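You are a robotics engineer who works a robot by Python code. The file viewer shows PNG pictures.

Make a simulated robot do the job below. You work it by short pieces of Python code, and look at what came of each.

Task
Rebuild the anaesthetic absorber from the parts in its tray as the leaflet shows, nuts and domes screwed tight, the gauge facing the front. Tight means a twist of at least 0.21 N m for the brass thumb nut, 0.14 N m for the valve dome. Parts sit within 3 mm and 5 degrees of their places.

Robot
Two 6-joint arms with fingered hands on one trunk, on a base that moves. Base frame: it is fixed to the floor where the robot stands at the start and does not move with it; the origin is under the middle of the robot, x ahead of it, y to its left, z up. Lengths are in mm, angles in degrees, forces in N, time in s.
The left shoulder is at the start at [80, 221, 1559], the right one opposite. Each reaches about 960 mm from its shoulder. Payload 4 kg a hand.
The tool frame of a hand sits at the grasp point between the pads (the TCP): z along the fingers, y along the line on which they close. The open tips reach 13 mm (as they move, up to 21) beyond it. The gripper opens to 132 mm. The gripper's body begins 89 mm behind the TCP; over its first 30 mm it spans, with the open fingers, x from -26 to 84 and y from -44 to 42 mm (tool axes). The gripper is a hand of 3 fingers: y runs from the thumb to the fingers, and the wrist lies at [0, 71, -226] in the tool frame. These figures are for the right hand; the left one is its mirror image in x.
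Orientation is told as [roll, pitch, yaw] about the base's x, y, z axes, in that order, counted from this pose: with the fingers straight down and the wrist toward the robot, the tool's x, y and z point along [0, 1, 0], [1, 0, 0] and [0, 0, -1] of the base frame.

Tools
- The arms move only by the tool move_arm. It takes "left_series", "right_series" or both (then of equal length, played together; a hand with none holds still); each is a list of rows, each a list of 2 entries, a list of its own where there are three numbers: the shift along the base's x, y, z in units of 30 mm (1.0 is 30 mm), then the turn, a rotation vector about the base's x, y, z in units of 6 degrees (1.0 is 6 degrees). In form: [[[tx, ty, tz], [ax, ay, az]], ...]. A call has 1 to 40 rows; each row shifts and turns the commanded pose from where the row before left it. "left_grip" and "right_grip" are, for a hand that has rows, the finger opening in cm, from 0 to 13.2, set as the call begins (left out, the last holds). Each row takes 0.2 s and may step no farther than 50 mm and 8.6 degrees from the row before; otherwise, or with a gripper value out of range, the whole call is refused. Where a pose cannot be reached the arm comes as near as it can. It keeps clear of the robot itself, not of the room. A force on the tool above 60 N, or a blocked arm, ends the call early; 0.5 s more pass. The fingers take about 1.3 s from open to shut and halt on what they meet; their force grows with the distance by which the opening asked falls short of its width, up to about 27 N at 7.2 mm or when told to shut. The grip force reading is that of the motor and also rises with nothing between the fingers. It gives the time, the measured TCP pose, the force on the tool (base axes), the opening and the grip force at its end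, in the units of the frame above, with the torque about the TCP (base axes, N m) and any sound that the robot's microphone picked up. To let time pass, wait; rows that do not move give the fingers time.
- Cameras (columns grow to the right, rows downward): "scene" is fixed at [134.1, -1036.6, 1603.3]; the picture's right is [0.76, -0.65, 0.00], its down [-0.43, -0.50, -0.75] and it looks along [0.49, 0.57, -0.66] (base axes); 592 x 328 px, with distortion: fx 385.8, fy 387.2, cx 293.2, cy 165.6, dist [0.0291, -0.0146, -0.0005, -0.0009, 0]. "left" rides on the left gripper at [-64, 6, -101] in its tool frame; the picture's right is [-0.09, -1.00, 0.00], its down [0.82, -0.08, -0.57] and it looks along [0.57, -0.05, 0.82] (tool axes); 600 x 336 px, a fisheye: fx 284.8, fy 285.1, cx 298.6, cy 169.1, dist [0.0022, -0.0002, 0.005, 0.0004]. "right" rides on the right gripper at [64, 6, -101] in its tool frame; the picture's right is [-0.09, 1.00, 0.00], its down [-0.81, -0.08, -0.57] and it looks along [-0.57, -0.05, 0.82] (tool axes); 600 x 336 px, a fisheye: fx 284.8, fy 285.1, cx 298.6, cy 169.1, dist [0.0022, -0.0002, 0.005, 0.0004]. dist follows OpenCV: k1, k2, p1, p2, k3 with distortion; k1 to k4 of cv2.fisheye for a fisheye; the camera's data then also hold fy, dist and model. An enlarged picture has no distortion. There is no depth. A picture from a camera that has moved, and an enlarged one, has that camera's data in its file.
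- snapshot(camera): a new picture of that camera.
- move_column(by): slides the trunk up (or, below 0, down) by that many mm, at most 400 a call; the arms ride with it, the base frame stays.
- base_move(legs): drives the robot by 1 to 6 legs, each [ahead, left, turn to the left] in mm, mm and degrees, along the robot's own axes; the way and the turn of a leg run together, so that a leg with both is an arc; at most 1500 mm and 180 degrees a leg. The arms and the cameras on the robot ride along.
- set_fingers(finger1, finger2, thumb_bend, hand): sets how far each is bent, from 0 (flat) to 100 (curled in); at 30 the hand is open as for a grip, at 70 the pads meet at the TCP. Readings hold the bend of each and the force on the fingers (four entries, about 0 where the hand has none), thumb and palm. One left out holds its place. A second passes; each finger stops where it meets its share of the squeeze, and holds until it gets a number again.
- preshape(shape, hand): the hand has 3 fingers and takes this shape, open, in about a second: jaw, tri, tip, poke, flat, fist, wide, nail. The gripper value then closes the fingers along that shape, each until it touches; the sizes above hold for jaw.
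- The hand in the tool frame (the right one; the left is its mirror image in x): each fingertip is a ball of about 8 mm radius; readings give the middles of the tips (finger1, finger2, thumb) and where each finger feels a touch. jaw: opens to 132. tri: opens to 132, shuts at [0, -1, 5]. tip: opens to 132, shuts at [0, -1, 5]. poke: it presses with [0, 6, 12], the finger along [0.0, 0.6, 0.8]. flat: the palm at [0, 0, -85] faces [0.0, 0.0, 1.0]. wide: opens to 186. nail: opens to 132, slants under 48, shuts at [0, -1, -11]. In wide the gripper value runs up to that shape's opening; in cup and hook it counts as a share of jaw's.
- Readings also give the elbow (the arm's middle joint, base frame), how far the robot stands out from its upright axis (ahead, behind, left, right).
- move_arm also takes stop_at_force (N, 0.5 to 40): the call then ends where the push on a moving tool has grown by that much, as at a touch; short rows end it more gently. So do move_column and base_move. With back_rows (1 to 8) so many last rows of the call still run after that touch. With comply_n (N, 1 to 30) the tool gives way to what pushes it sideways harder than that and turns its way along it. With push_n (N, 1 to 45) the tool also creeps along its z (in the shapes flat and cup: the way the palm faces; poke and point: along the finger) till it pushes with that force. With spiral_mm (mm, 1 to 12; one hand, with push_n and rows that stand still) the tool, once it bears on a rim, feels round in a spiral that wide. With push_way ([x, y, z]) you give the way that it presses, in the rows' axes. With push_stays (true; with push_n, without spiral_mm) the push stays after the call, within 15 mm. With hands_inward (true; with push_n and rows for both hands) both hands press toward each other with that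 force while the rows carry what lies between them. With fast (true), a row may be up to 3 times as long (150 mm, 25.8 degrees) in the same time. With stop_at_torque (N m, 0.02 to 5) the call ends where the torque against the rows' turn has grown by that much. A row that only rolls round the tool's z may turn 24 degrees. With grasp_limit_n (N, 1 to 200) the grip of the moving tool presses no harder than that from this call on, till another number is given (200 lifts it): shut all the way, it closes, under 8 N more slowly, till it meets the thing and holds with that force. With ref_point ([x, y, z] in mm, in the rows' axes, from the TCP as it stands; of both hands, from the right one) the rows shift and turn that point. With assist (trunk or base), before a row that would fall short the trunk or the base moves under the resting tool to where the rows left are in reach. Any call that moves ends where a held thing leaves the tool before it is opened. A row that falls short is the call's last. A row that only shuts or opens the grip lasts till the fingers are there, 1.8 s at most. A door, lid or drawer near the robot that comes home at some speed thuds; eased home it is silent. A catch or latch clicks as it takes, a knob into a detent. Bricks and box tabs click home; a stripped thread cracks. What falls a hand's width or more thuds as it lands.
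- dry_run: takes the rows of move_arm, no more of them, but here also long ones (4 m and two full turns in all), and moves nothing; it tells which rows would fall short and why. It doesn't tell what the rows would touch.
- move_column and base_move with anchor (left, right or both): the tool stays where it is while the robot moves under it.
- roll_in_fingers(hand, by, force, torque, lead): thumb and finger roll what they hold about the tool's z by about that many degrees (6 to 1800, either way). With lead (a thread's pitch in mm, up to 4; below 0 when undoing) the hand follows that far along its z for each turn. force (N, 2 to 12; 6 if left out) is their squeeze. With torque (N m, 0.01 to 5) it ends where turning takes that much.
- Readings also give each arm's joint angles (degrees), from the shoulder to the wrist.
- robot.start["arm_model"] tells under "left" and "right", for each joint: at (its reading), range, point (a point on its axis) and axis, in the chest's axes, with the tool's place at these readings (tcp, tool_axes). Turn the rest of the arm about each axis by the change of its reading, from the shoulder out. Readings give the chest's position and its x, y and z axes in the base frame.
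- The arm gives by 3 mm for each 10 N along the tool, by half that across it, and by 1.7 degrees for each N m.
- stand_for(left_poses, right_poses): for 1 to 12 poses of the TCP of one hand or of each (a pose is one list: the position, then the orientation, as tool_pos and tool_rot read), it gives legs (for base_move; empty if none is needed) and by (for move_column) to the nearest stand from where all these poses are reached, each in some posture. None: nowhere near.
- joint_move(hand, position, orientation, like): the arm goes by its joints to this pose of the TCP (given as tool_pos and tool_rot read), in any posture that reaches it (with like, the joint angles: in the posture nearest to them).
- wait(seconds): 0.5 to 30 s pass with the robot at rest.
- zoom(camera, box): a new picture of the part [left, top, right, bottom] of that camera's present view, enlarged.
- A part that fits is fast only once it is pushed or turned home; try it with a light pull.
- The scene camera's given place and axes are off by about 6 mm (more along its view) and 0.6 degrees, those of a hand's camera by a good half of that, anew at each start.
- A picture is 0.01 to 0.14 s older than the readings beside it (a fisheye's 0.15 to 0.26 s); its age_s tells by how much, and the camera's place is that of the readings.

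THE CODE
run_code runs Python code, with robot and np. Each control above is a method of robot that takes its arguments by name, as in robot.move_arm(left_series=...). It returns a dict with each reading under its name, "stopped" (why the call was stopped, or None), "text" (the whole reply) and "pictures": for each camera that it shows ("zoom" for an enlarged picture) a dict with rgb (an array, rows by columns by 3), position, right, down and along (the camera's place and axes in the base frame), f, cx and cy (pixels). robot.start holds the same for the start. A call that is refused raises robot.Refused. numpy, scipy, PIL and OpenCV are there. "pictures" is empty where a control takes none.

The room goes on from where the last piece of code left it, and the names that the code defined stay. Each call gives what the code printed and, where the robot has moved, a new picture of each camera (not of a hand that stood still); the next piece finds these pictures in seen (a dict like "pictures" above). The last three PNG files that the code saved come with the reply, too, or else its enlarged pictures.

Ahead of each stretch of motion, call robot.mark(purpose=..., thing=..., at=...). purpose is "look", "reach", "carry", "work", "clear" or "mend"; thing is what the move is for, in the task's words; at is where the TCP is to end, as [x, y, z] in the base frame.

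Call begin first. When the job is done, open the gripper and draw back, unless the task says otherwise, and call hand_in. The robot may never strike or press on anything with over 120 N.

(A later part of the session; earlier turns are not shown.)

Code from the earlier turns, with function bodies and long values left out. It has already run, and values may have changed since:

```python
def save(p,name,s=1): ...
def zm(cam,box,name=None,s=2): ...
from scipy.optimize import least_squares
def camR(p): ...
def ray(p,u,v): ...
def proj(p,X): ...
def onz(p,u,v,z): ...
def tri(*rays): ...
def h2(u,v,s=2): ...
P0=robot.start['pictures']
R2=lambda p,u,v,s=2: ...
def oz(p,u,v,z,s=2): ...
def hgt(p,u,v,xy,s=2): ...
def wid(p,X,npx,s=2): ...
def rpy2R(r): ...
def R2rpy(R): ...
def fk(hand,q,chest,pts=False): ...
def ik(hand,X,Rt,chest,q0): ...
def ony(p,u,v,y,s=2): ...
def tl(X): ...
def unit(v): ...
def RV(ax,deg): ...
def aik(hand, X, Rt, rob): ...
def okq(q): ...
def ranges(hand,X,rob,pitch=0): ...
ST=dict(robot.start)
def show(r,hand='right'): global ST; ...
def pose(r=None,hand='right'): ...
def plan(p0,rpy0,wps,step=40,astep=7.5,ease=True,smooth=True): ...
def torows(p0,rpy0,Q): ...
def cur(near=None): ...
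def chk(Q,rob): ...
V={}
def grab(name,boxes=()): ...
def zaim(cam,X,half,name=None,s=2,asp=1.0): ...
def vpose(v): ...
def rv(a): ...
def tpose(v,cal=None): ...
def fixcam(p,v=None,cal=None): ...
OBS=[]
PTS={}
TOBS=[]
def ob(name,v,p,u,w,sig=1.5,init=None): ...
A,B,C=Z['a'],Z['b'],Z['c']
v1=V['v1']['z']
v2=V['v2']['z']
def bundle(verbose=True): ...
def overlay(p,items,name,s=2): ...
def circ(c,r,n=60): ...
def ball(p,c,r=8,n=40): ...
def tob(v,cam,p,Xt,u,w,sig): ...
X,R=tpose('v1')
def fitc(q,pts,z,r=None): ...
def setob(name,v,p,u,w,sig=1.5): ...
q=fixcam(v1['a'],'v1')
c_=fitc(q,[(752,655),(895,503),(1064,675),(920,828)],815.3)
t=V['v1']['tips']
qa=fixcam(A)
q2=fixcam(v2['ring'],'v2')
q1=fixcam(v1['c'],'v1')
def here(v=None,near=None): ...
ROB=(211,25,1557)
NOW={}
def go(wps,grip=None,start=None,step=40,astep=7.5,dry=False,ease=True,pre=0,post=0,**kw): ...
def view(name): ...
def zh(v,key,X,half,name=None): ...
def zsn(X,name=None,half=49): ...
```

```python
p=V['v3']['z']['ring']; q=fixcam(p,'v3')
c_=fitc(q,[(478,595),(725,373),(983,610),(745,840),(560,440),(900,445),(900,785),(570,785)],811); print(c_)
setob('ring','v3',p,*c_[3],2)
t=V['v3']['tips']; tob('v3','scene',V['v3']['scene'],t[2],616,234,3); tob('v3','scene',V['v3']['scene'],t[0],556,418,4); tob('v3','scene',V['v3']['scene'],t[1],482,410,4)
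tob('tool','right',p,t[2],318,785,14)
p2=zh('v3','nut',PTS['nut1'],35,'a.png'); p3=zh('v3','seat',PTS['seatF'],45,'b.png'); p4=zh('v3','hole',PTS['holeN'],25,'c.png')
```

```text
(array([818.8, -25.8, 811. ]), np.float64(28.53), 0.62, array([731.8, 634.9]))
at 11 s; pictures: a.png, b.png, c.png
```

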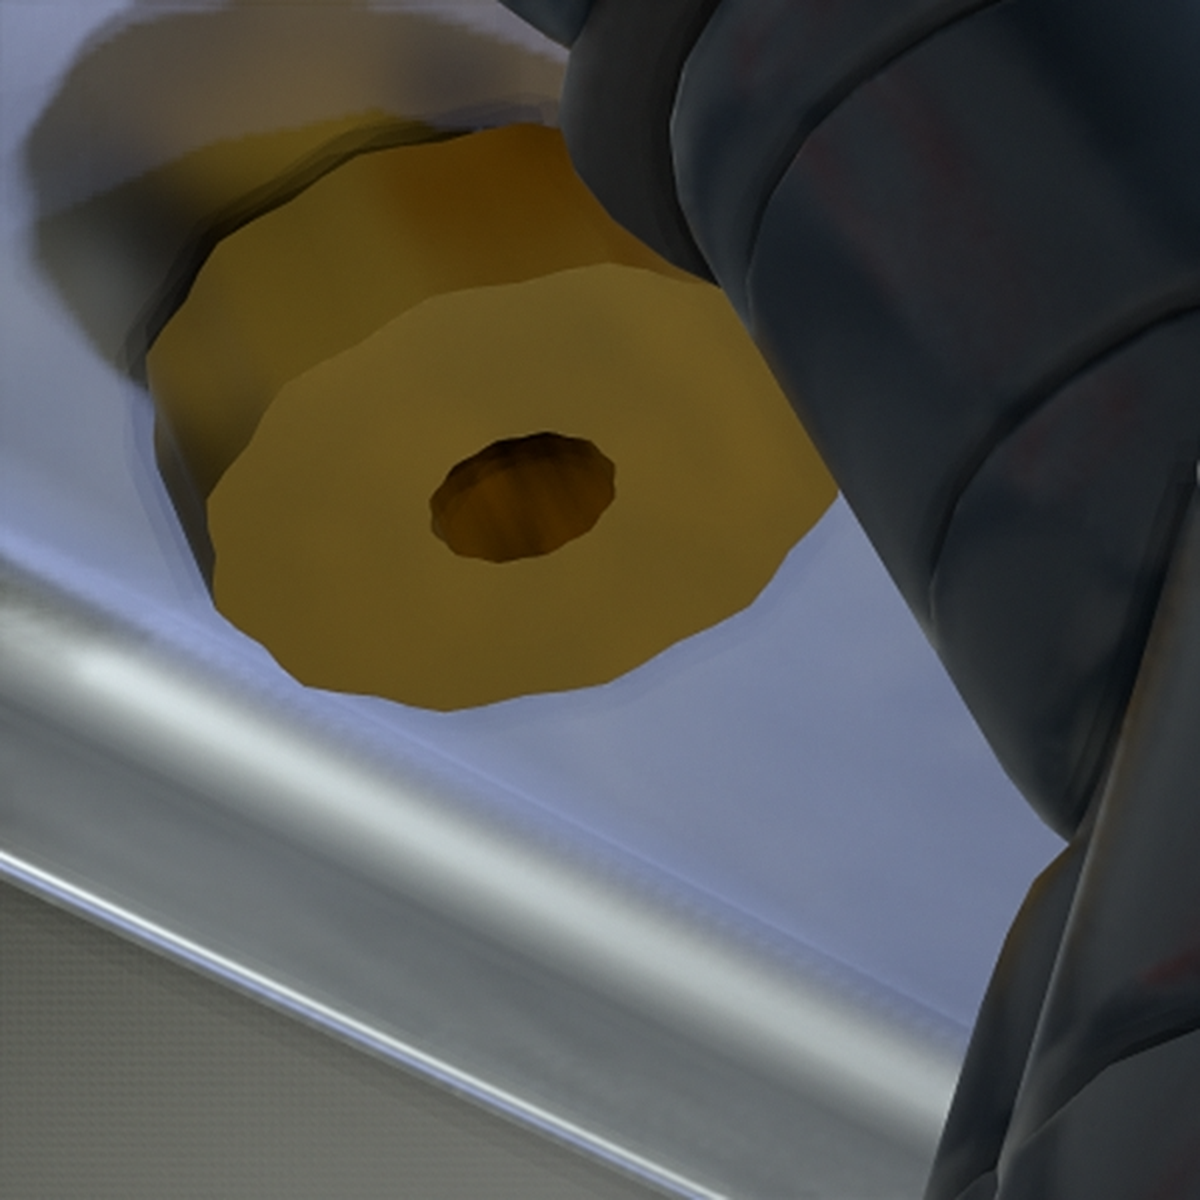

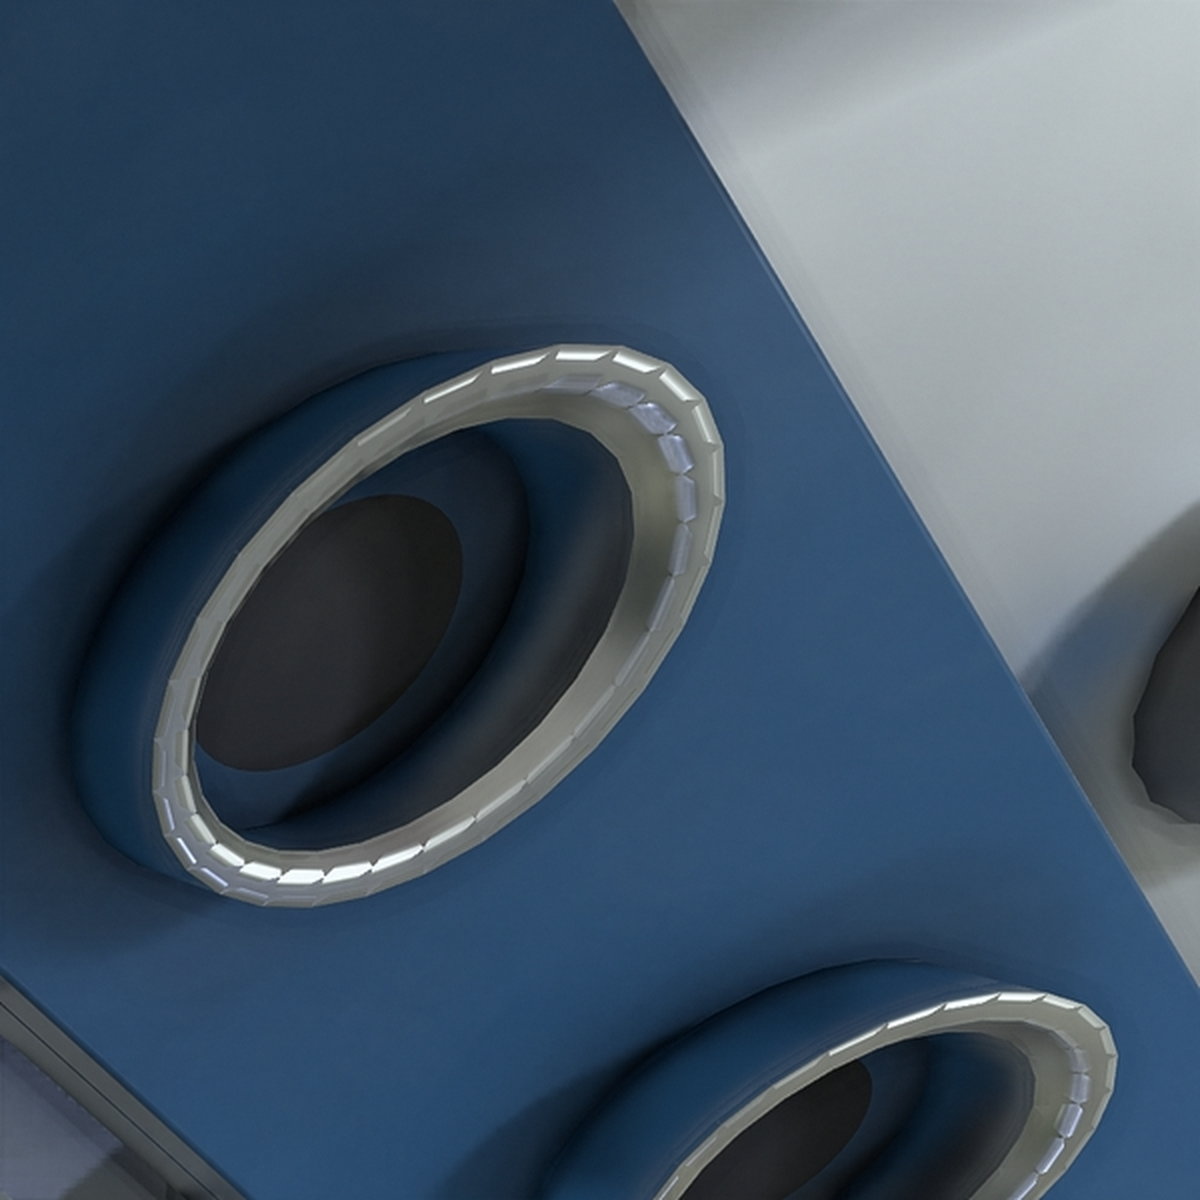

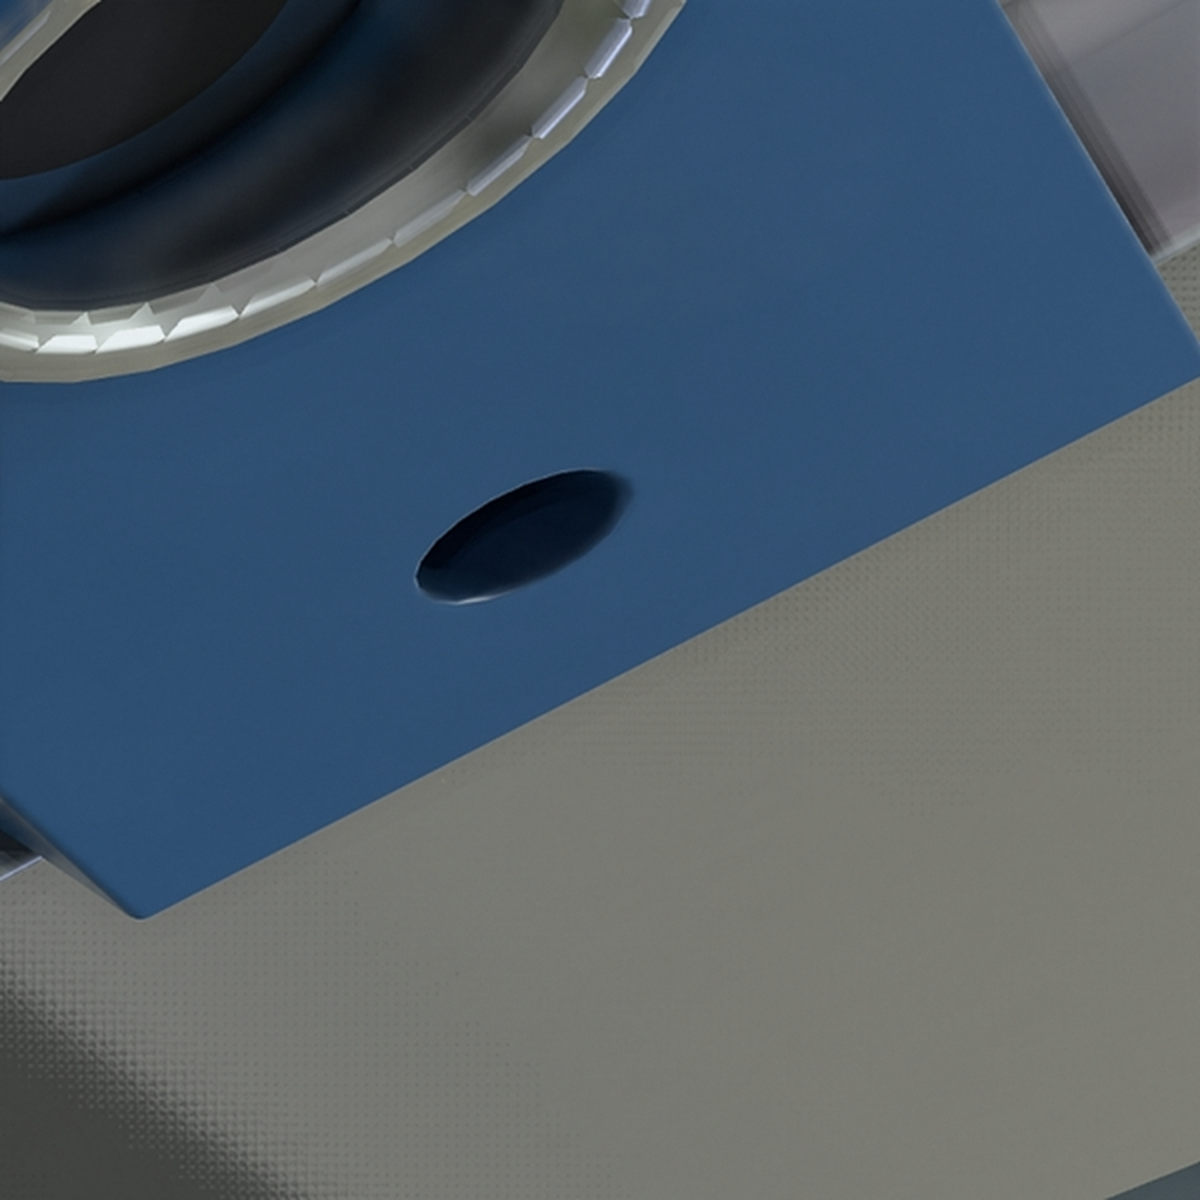

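```python
z3v=V['v3']['z']
ob('nut1','v3',z3v['nut'],524,499,4); ob('holeN','v3',z3v['hole'],525,537,4); ob('c1','v3',z3v['hole'],140,921,6)
q=fixcam(z3v['seat'],'v3'); c_=fitc(q,[(153,750),(585,345),(724,480),(285,908),(330,458),(600,742)],839); print(c_); setob('seatF','v3',z3v['seat'],*c_[3],5)
q=fixcam(z3v['ring'],'v3'); c_=fitc(q,[(478,595),(725,373),(983,610),(745,840)],811); print(c_); setob('ring','v3',z3v['ring'],*c_[3],2)
bundle()
q=fixcam(z3v['ring'],'v3'); print(fitc(q,[(478,595),(725,373),(983,610),(745,840)],PTS['ring'][2]))
X,R=tpose('v3'); print('pose',X,R2rpy(R)); print('tips',[X+R@t for t in V['v3']['tips']])
print('+y rim',oz(q,402,832,823),oz(q,1185,1200,823),'+x rim',oz(q,510,0,823),oz(q,245,630,823))
q=fixcam(z3v['seat'],'v3'); print('seat dark disc',[fitc(q,[(395,494),(463,565),(262,771),(330,510),(400,700)],z)[:3] for z in (830,831,832)])
print('seat foot',[fitc(q,[(72,720),(150,565),(380,365),(130,855)],z)[:3] for z in (830,831,832)])
print('seat top',[fitc(q,[(153,750),(585,345),(724,480),(285,908),(330,458),(600,742)],z)[:3] for z in (838,839,840,841)])
```

```text
(array([ 753. , -128.9,  839. ]), np.float64(16.82), 0.03, array([422.9, 654.9]))
(array([818.9, -26.1, 811. ]), np.float64(28.62), 0.0, array([732. , 632.5]))
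cost 31.5 hand [-2.05, -0.85, -3.44, 0.06, -0.31, 0.1] scene [-5.04, -2.34, 0.96, 0.24, 0.57, -0.08]
  v0 [0.17, -0.13, -0.08, 0.02, 0.02, -0.05]
  v1 [0.01, 0.28, 0.24, 0.04, 0.02, 0.14]
  v2 [0.72, -0.57, -1.49, -0.11, -0.03, -0.06]
  v3 [-0.76, 0.49, 1.14, -0.0, 0.03, -0.01]
  nut1 [702.6 -16.8 820.2]; holeN [ 614.4 -126.1  830.9]; c1 [595.2 -97.8 830.8]; c2 [ 593.7 -153.4  830.2]; nut2 [ 628.9 -271.6  820.2]; ring [819.1 -24.4 811.5]; dome1 [631.  -38.9 815.2]; seatF [ 750.8 -128.9  839.3]; spig [ 513.8 -557.1  839.4]; lab [ 427.5 -508.3  816.7]; cFR [ 466.8 -692.3  818.3]; cBR [ 610.5 -663.2  818.3]; cFL [ 417.9 -450.2  818.3]
  big: [('ring', 'v2', array([7.5, 0.4])), ('nut1', 'v3', array([ 8., -1.])), ('ring', 'v3', array([-9. ,  0.2])), ('tip', 'tool', 'right', array([ 4.7, -3.9])), ('tip', 'tool', 'right', array([-8.6, 11.2])), ('tip', 'v3', 'scene', array([-0.2, -4.3])), ('tip', 'v3', 'scene', array([-1.4, -5. ]))]
(array([818.2, -24.9, 811.5]), np.float64(28.92), 0.01, array([732.1, 632.5]))
pose [808.9 -32.5 844.3] [  -0.3   -0.3 -142.6]
tips [array([775.6, -72.5, 839.7]), array([761.4, -53.9, 839.9]), array([850.1,  -1.1, 840.2])]
+y rim [840.5  12.5 823. ] [719.6  13.5 823. ] +x rim [863.  -68.9 823. ] [864.   -3.1 823. ]
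seat dark disc [(array([ 750.7, -129.2,  830. ]), np.float64(9.11), 0.08), (array([ 751.5, -128.8,  831. ]), np.float64(9.03), 0.08), (array([ 752.3, -128.5,  832. ]), np.float64(8.95), 0.08)]
seat foot [(array([ 750. , -129.6,  830. ]), np.float64(17.44), 0.61), (array([ 750.8, -129.2,  831. ]), np.float64(17.29), 0.6), (array([ 751.6, -128.8,  832. ]), np.float64(17.15), 0.6)]
seat top [(array([ 750. , -129.5,  838. ]), np.float64(17.3), 0.03), (array([ 750.8, -129.1,  839. ]), np.float64(17.14), 0.02), (array([ 751.7, -128.7,  840. ]), np.float64(16.99), 0.02), (array([ 752.5, -128.3,  841. ]), np.float64(16.83), 0.02)]
at 11 s; pictures: none, as the robot has not moved
```

```python
Z0=[0,0,0]
def steps(ds,grip=None,**kw):
    rows=[]
    for d in ds:
        if np.isscalar(d): d=[0,0,d]
        d=list(d); rows.append([(np.array(d[:3],float)/30).tolist(),(np.array(d[3:] if len(d)>3 else Z0,float)/6).tolist()])
    if grip is not None: kw['right_grip']=grip
    r=show(robot.move_arm(right_series=rows,**kw))
    p0,r0=NOW['pose']
    if r['stopped'] or 'push_n' in kw: NOW['pose']=here(near=r0[2])
    else:
        R=rpy2R(r0)
        for row in rows: p0=p0+30*np.array(row[0]); R=rv(6*np.array(row[1]))@R
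        r1=R2rpy(R); r1[2]+=360*round((r0[2]-r1[2])/360); NOW['pose']=(p0,r1)
    return r
r=steps([-5,-5,-5,-4,-3,-2,-1,-1,-1,-1],stop_at_force=2.5)
view('v4'); p=zh('v4','ring',(810,-30,811),150,'a.png'); s_=zsn((815,-25,820),'b.png')
```

```text
t 13.2 stopped: stopped in row 7 (right hand): the force on the tool changed by as much as was asked; the commanded pose now lies on the row's line, as far along as the tool got
  tool_pos [809.0, -31.6, 818.4] | tool_rot [-0.2, -0.3, -142.5] | wrist_force [-1.2, -0.1, 1.2] | wrist_torque [-0.05, -0.01, 0.04] | grip_width 86.7 | grasp_force 0.1 | finger forces [0.8, 0.1, 0.0, 0.0, 1.6, 0.0] | fingertips [[11.6, 50.7, 4.8], [-11.8, 50.7, 4.7], [0.1, -51.8, 3.8]] | joint angles [-14.6, 24.5, 0.0, 38.7, 30.7, -29.1, 134.7]
  >> right joints allow a turn about the tool's z of: [10.0, -30.0] / stopped in row 7 (right hand): the force on the tool changed by as much as was asked; the commanded pose now lies on the row's line, as far along as the tool got
v4 pose [809.4 -31.9 818.4] [  -0.2   -0.3 -142.5]
at 13 s; pictures: scene, right, a.png, b.png
```

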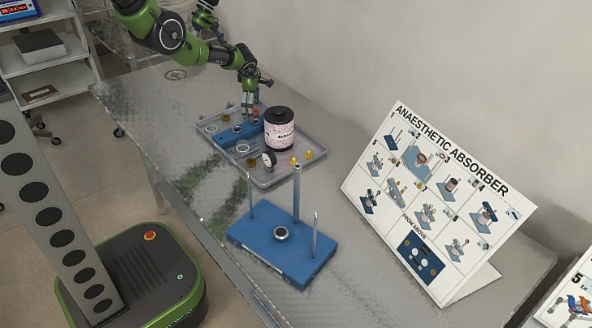

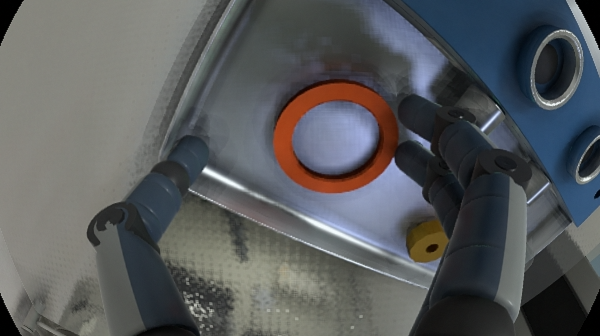

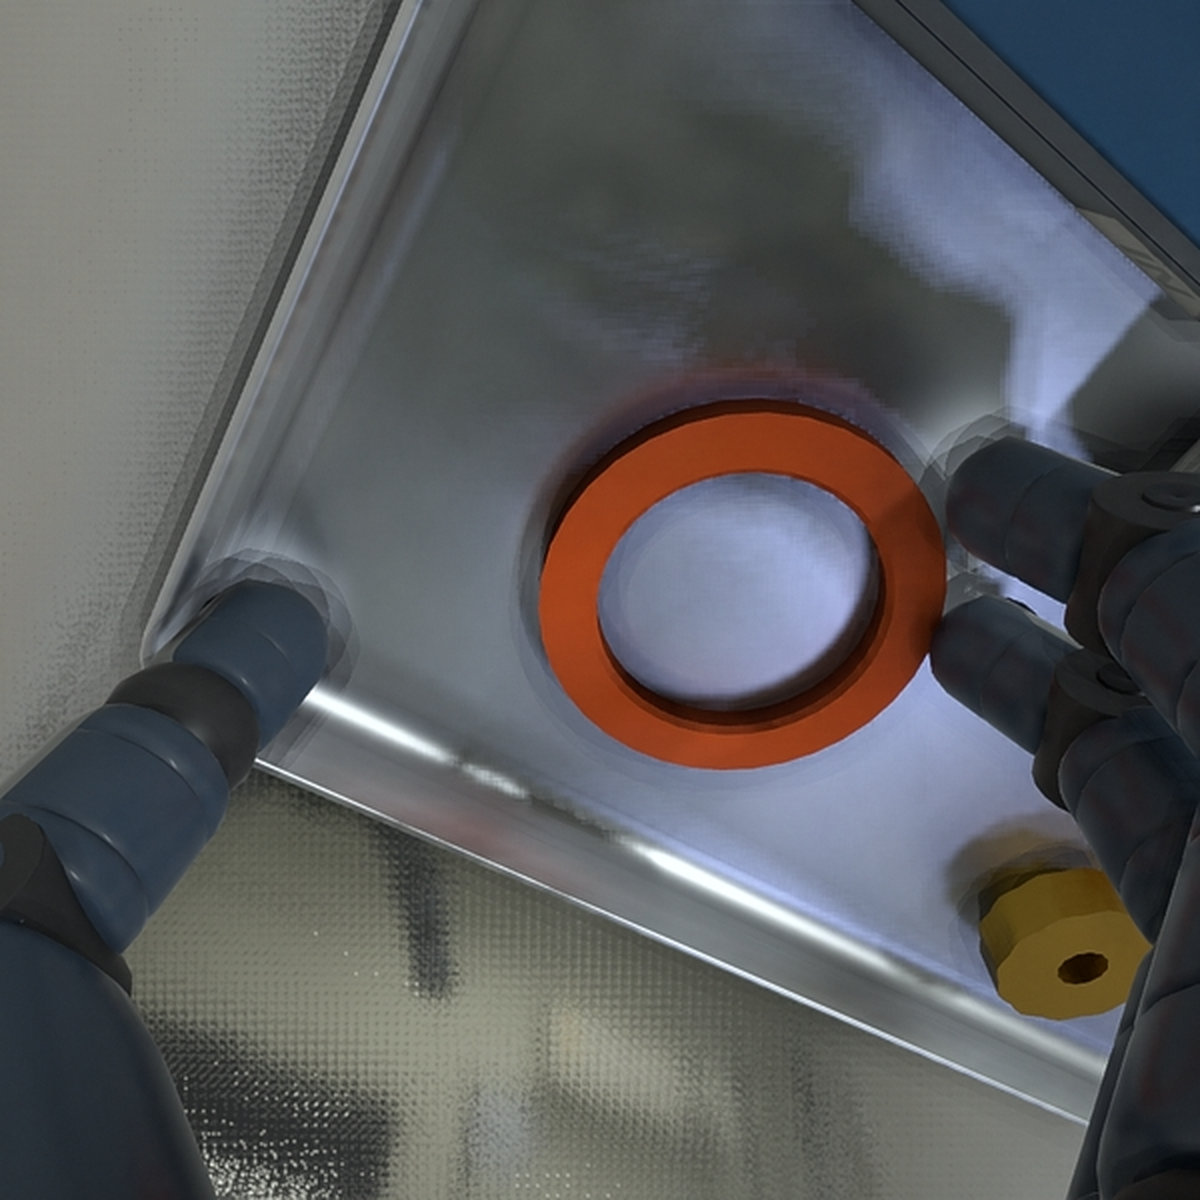

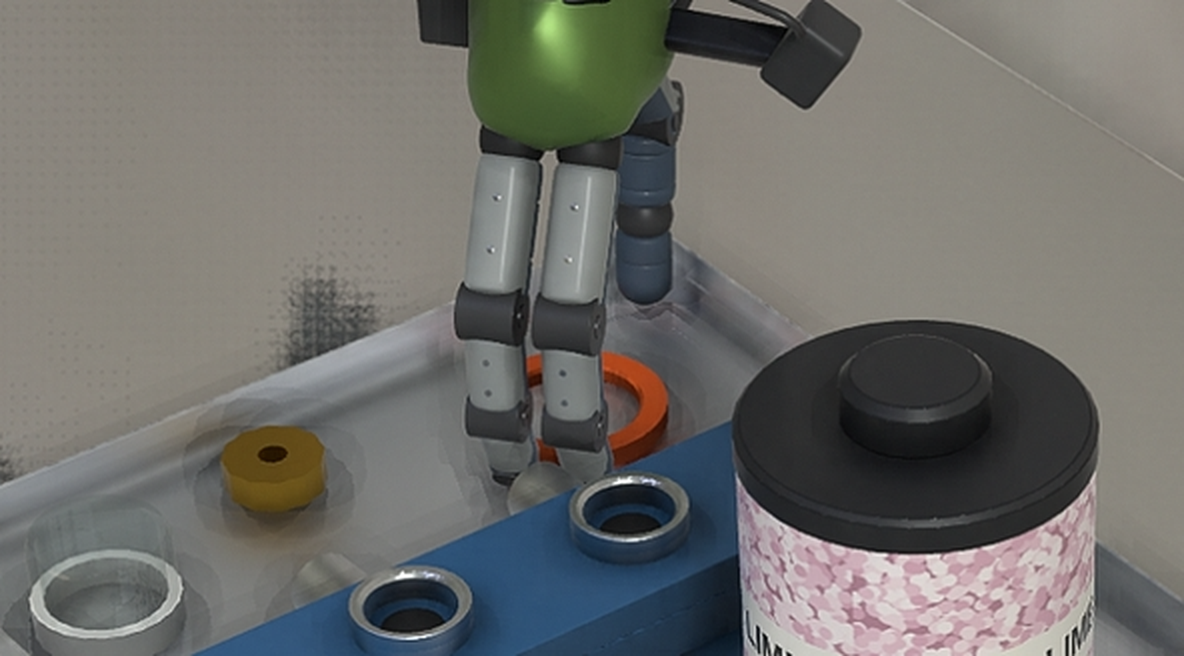

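```python
q=fixcam(V['v4']['z']['ring'],'v4'); X,R=tpose('v4')
for z in (810,811,812):
    c_=fitc(q,[(539,600),(760,412),(946,575),(725,769)],z); print(c_,R.T@(c_[0]-X))
print('nut',oz(q,1083,968,820.2))
robot.mark(purpose='reach',thing='seal ring',at=[803,-36,818.4])
d=R@np.array([0,8,0]); d[2]=0
r=steps([d/2,d/2,0,0,0],grip=4.5,grasp_limit_n=8)
view('v5'); p=zh('v5','ring',(805,-35,811),130,'a.png')
```

```text
(array([793.5, -39.2, 810. ]), np.float64(29.22), 0.02, array([740.6, 613.6])) [-3.9 17.   8.5]
(array([794. , -39.6, 811. ]), np.float64(28.96), 0.02, array([740.6, 613.6])) [-3.3 16.9  7.5]
(array([794.4, -40. , 812. ]), np.float64(28.7), 0.02, array([740.6, 613.6])) [-2.7 16.8  6.5]
nut [702.2 -17.2 820.2]
t 14.8 stopped: None
  tool_pos [803.5, -37.5, 817.9] | tool_rot [-0.2, -0.2, -142.6] | wrist_force [0.5, 1.2, 1.0] | wrist_torque [0.02, -0.02, -0.02] | grip_width 48.5 | grasp_force 5.3 | finger forces [1.1, 1.7, 0.1, 0.0, 4.0, 0.0] | fingertips [[12.5, 30.7, 5.2], [-12.1, 33.2, 5.2], [0.0, -32.2, 4.1]] | joint angles [-14.2, 22.3, 0.0, 42.4, 29.9, -30.5, 135.6]
  >> right joints allow a turn about the tool's z of: [10.0, -40.0]
v5 pose [803.5 -37.1 818.8] [  -0.2   -0.2 -142.6]
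at 15 s; pictures: scene, right, a.png
```

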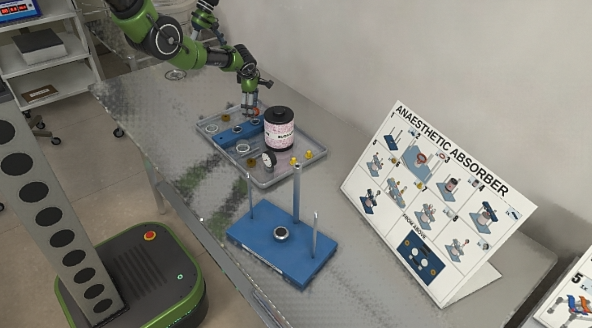

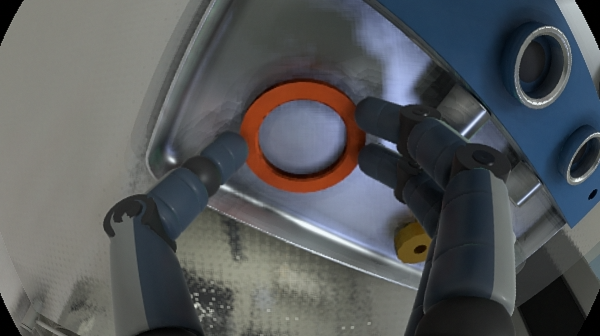

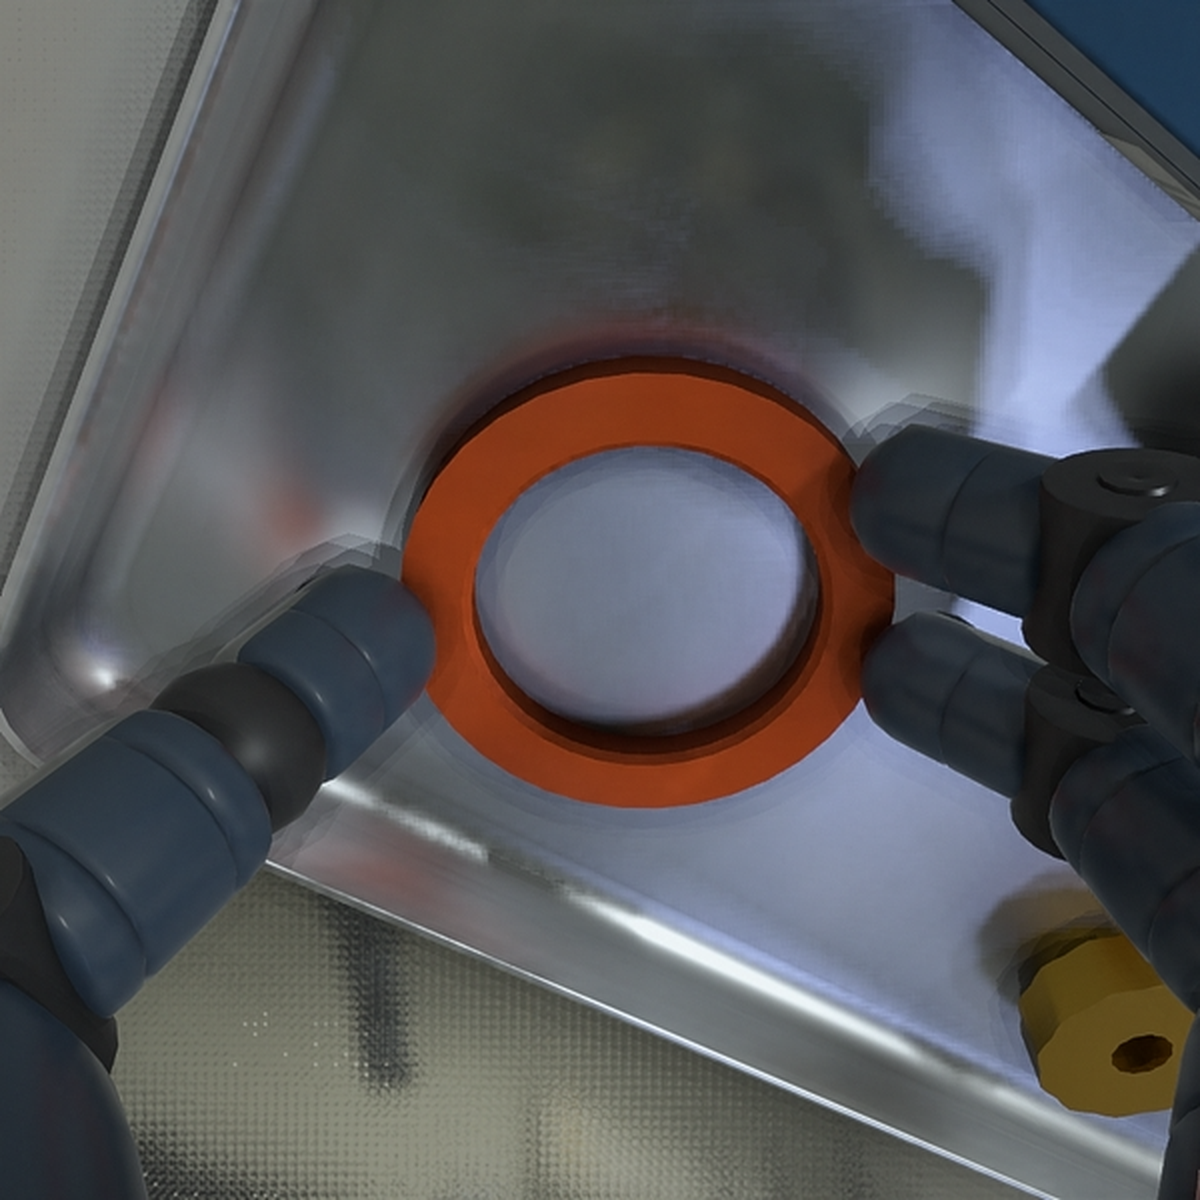

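```python
p=V['v5']['z']['ring']; q=fixcam(p,'v5'); X,R=tpose('v5')
for z in (809,810,811,812):
    c_=fitc(q,[(402,570),(650,373),(894,595),(650,808),(470,453),(800,760),(480,745),(815,428)],z); ct=R.T@(c_[0]-X); print(c_,ct,[round(float(np.linalg.norm((t-ct)[:2])),1) for t in V['v5']['tips']])
print('nut',oz(q,1142,1053,820.2))
print(ST['text'])
a_=zm('right',[335,85,415,165],'a.png'); b_=zm('right',[195,115,265,185],'b.png'); c2_=zsn((805,-35,815),'c.png')
```

```text
(array([800.4, -35.7, 809. ]), np.float64(29.15), 0.5, array([650.1, 618.3])) [-3.   1.6  9.8] [32.9, 32.9, 33.9]
(array([800.7, -36.2, 810. ]), np.float64(28.9), 0.5, array([650.1, 618.3])) [-2.4  1.6  8.8] [32.7, 33.0, 33.9]
(array([801. , -36.7, 811. ]), np.float64(28.64), 0.49, array([650.1, 618.3])) [-1.8  1.7  7.8] [32.4, 33.2, 33.9]
(array([801.4, -37.1, 812. ]), np.float64(28.38), 0.49, array([650.1, 618.3])) [-1.2  1.7  6.8] [32.1, 33.3, 33.9]
nut [703.4 -17.7 820.2]
t: 14.8
left_tool_pos: [808.5, 246.7, 943.0]
left_tool_rot: [0.0, 0.0, 0.0]
left_wrist_force: [0.0, 0.0, 0.0]
left_mean force: [-0.32, 0.07, 0.11]
left_wrist_torque: [0.03, 0.01, -0.01]
left_grip_width: 131.7
left_grasp_force: 0.1
left_shape: jaw
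left_bend: [30.0, 30.0, 30.0]
left_finger forces: [0.0, 0.0, 0.0, 0.0, 0.0, 0.0]
left_fingertips: [[-11.5, 74.1, 5.4], [12.3, 73.8, 4.9], [-0.1, -75.7, 4.2]]
left_joint angles: [0.0, 39.2, 0.0, 36.2, 0.0, -115.4, 0.0]
left_elbow: [552.7, 247.5, 1294.2]
right_tool_pos: [803.5, -37.5, 817.9]
right_tool_rot: [-0.2, -0.2, -142.6]
right_wrist_force: [0.5, 1.2, 1.0]
right_mean force: [-0.02, -0.11, 1.37]
right_wrist_torque: [0.02, -0.02, -0.02]
right_grip_width: 48.5
right_grasp_force: 5.3
right_shape: jaw
right_bend: [56.0, 55.0, 56.0]
right_finger forces: [1.1, 1.7, 0.1, 0.0, 4.0, 0.0]
right_fingertips: [[12.5, 30.7, 5.2], [-12.1, 33.2, 5.2], [0.0, -32.2, 4.1]]
right_touch: [[9.0, 26.1, 8.4], [-11.1, 28.0, 9.1], [-1.5, -26.8, 8.7]]
right_joint angles: [-14.2, 22.3, 0.0, 42.4, 29.9, -30.5, 135.6]
right_elbow: [459.8, -154.0, 1230.1]
right joints allow a turn about the tool's z of: [10.0, -40.0]
trunk travel left (down, up): [-812.0, 28.0]
robot x, y, heading: [210.3, 24.9, 0.3]
stands out: [726.0, 290.0, 293.0, 307.0]
chest position: [213.7, 26.0, 1558.2]
chest axes: [[1.0, 0.0016, -0.003], [-0.0016, 1.0, -0.0003], [0.003, 0.0003, 1.0]]
at 15 s; pictures: a.png, b.png, c.png
```

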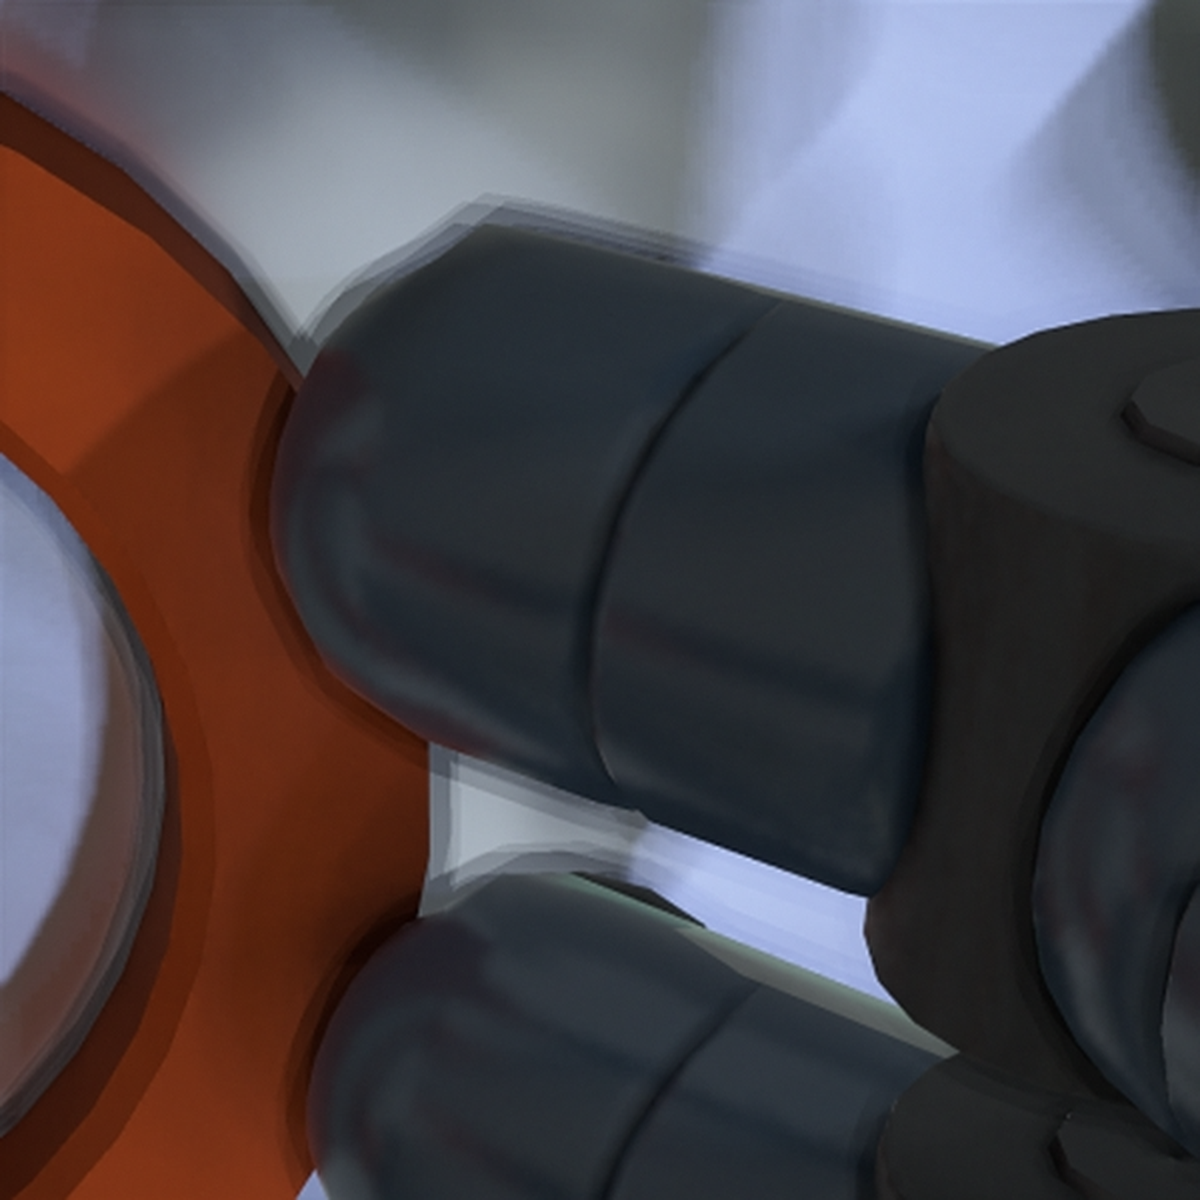

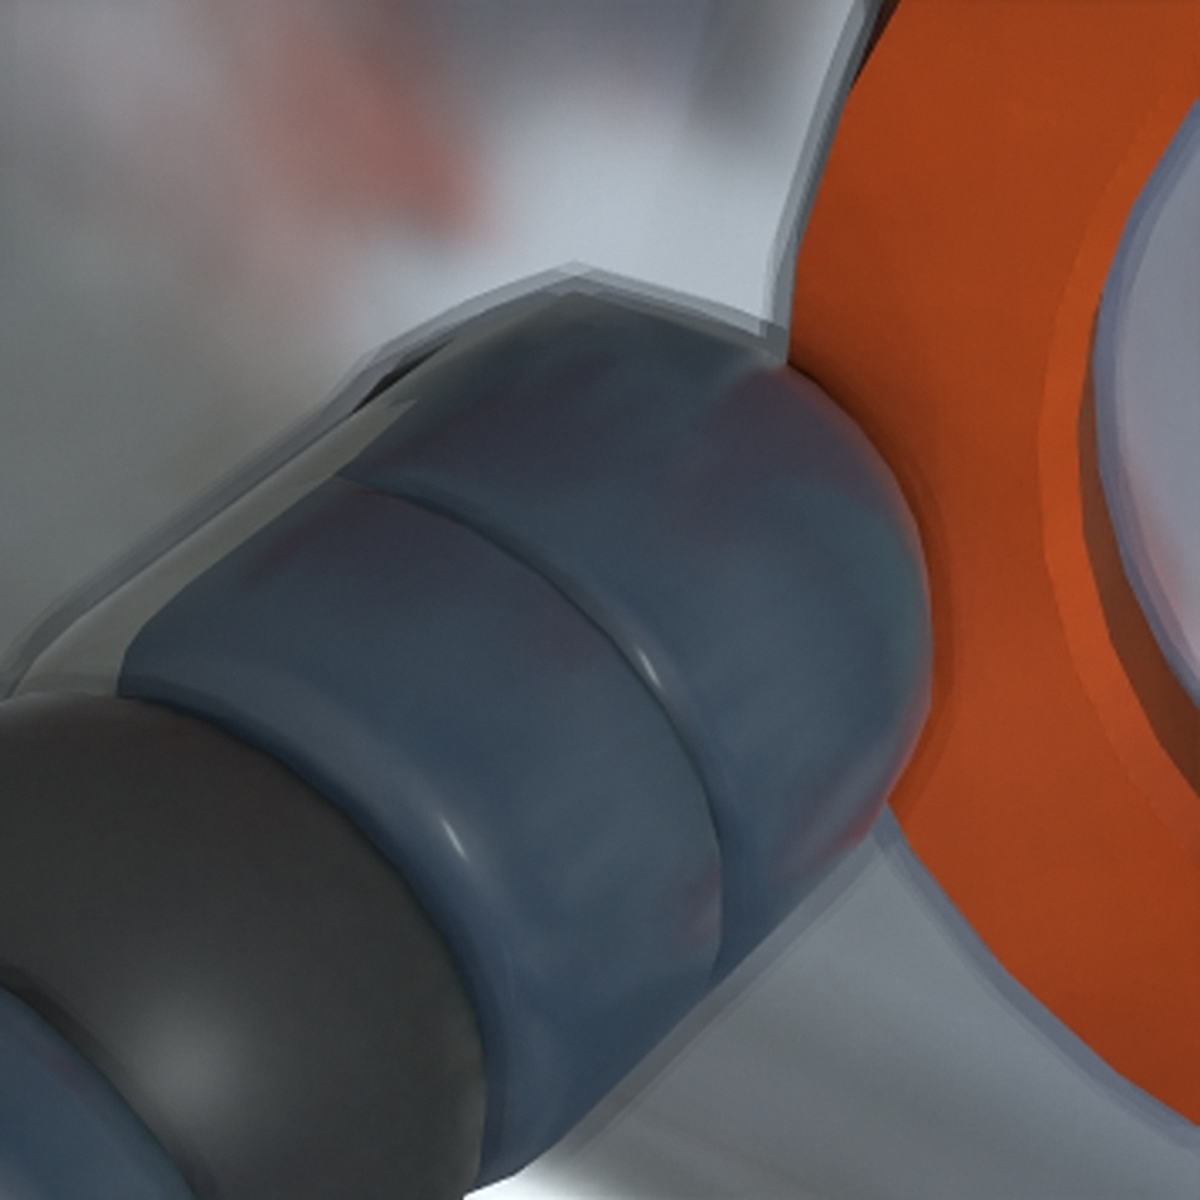

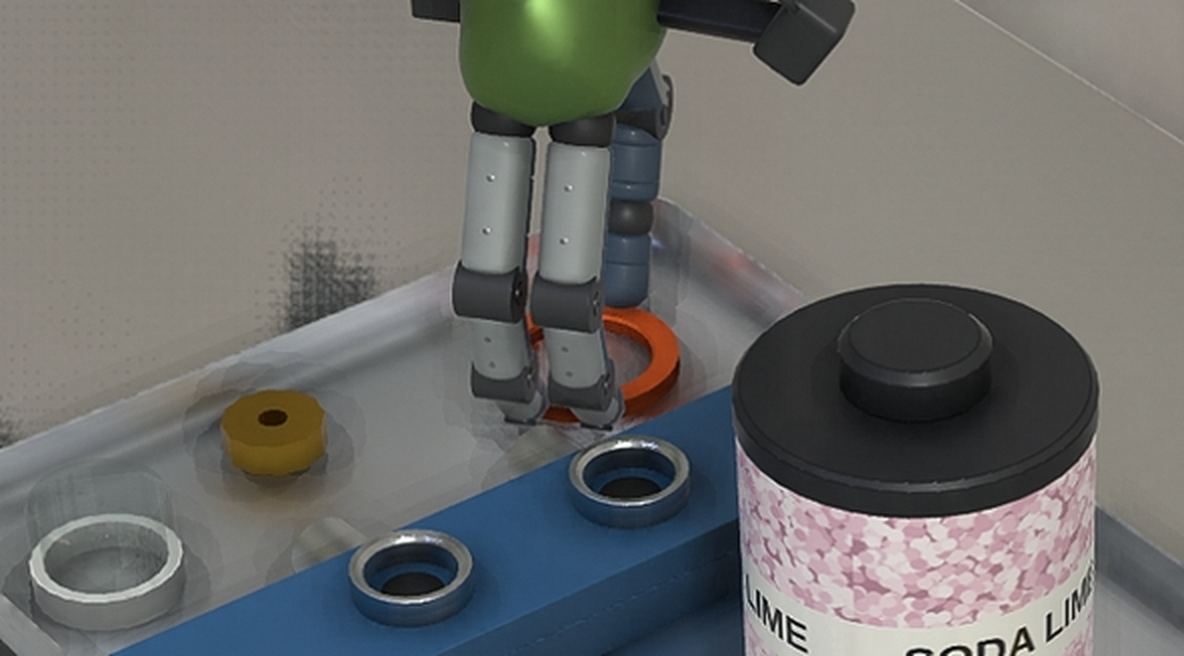

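```python
def touch(): print('  touch',ST.get('right_touch'),'mean force',ST.get('right_mean force'))
robot.mark(purpose='carry',thing='seal ring',at=[514,-557,833])
r=steps([2,4,6,8,8]); touch()
view('v6'); p=zh('v6','ring',pose()[0]+[0,0,-9],130,'a.png')
```

```text
t 16.0 stopped: stopped in row 5 (right hand): the held thing left the tool; the commanded pose is now the measured one
  tool_pos [803.1, -35.8, 827.5] | tool_rot [-0.2, -0.3, -142.6] | wrist_force [0.2, -0.2, 0.4] | wrist_torque [-0.04, -0.01, 0.01] | grip_width 44.9 | grasp_force 0.0 | finger forces [0.0, 0.0, 0.1, 0.0, 0.0, 0.0] | fingertips [[12.6, 29.1, 5.5], [-12.6, 30.2, 4.9], [-0.3, -32.2, 3.9]] | joint angles [-14.3, 20.9, 0.0, 46.3, 27.8, -32.8, 138.1]
  >> right joints allow a turn about the tool's z of: [10.0, -40.0] / stopped in row 5 (right hand): the held thing left the tool; the commanded pose is now the measured one
  touch None mean force None
v6 pose [803.  -36.5 828.1] [  -0.2   -0.3 -142.6]
at 16 s; pictures: scene, right, a.png
```

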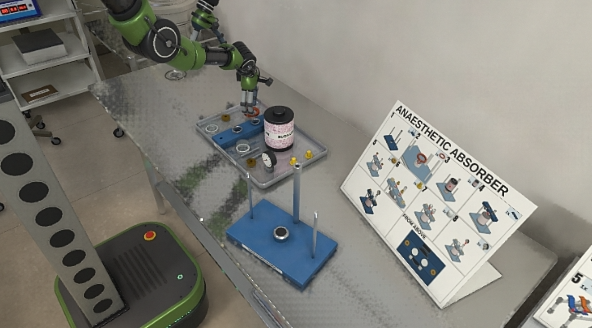

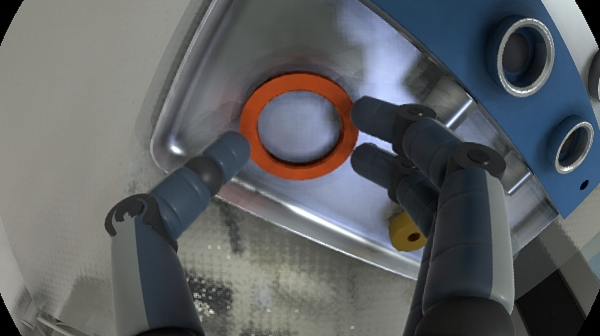

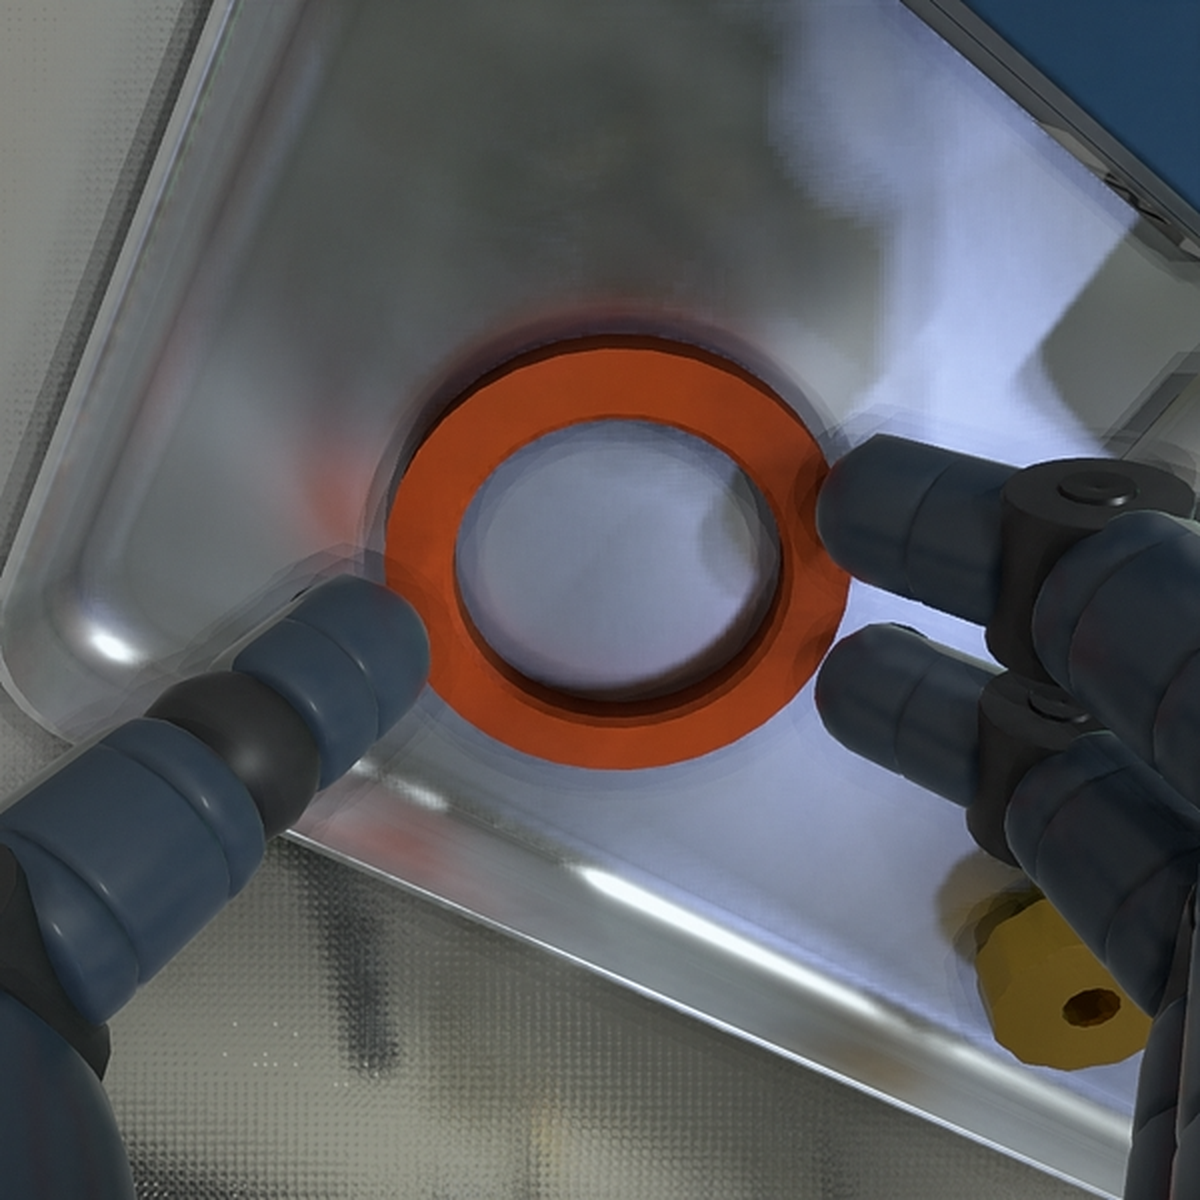

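```python
p=V['v6']['z']['ring']; q=fixcam(p,'v6'); X,R=tpose('v6')
for z in (809,810,811):
    c_=fitc(q,[(386,545),(620,349),(850,560),(620,769)],z); print(c_,R.T@(c_[0]-X))
c_=fitc(q,[(386,545),(620,349),(850,560),(620,769)],810)[0]
e=c_[:2]+29*unit(q['position'][:2]-c_[:2]); print('edge top',hgt(q,620,349,e),'bottom',hgt(q,620,335,e))
NOW['pose']=(X,here('v6',-143)[1])
robot.mark(purpose='mend',thing='seal ring',at=[c_[0],c_[1],817])
d=c_-X; d[2]=0
tilt=R[:,0]*0  # placeholder for no extra tilt
r=steps([list(d/2),list(d/2),0,-4,-4],grip=6.6,grasp_limit_n=10)
r=steps([0,0,0,0],push_n=5); touch()
```

```text
(array([802., -35., 809.]), np.float64(29.23), 0.06, array([617.9, 584.6])) [-1.7 -0.2 19.1]
(array([802.2, -35.4, 810. ]), np.float64(29.0), 0.06, array([617.9, 584.6])) [-1.2 -0.2 18.1]
(array([802.5, -35.8, 811. ]), np.float64(28.76), 0.06, array([617.9, 584.6])) [-0.7 -0.1 17.1]
edge top [817.6 -60.1 809.9] bottom [817.5 -60.1 804.4]
t 17.8 stopped: None
  tool_pos [802.2, -34.5, 819.4] | tool_rot [-0.2, -0.3, -142.6] | wrist_force [0.2, 0.4, -0.1] | wrist_torque [-0.01, -0.01, 0.02] | grip_width 65.4 | grasp_force 0.2 | finger forces [0.1, 0.0, 0.0, 0.0, 0.0, 0.0] | fingertips [[12.0, 39.5, 4.9], [-11.2, 41.2, 4.8], [-0.3, -42.1, 3.7]] | joint angles [-14.5, 21.7, 0.0, 43.5, 29.1, -31.0, 136.6]
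  >> right joints allow a turn about the tool's z of: [10.0, -40.0]
t 18.8 stopped: None
  tool_pos [802.9, -34.5, 818.6] | tool_rot [-0.1, -0.3, -142.7] | wrist_force [-1.1, 0.2, 7.0] | wrist_torque [-0.08, 0.09, -0.02] | grip_width 65.9 | grasp_force 0.1 | finger forces [3.0, 2.2, 0.0, 0.0, 2.2, 0.0] | fingertips [[12.1, 40.6, 5.5], [-11.2, 41.2, 4.8], [-0.3, -42.1, 3.7]] | joint angles [-14.5, 22.6, 0.0, 41.7, 29.7, -30.1, 135.9]
  >> right joints allow a turn about the tool's z of: [10.0, -30.0]
  touch [[12.0, 42.1, 14.1], [-11.5, 42.1, 13.4], [0.8, -46.0, 14.1]] mean force [-0.19, 0.04, 3.97]
at 19 s; pictures: scene, right
```

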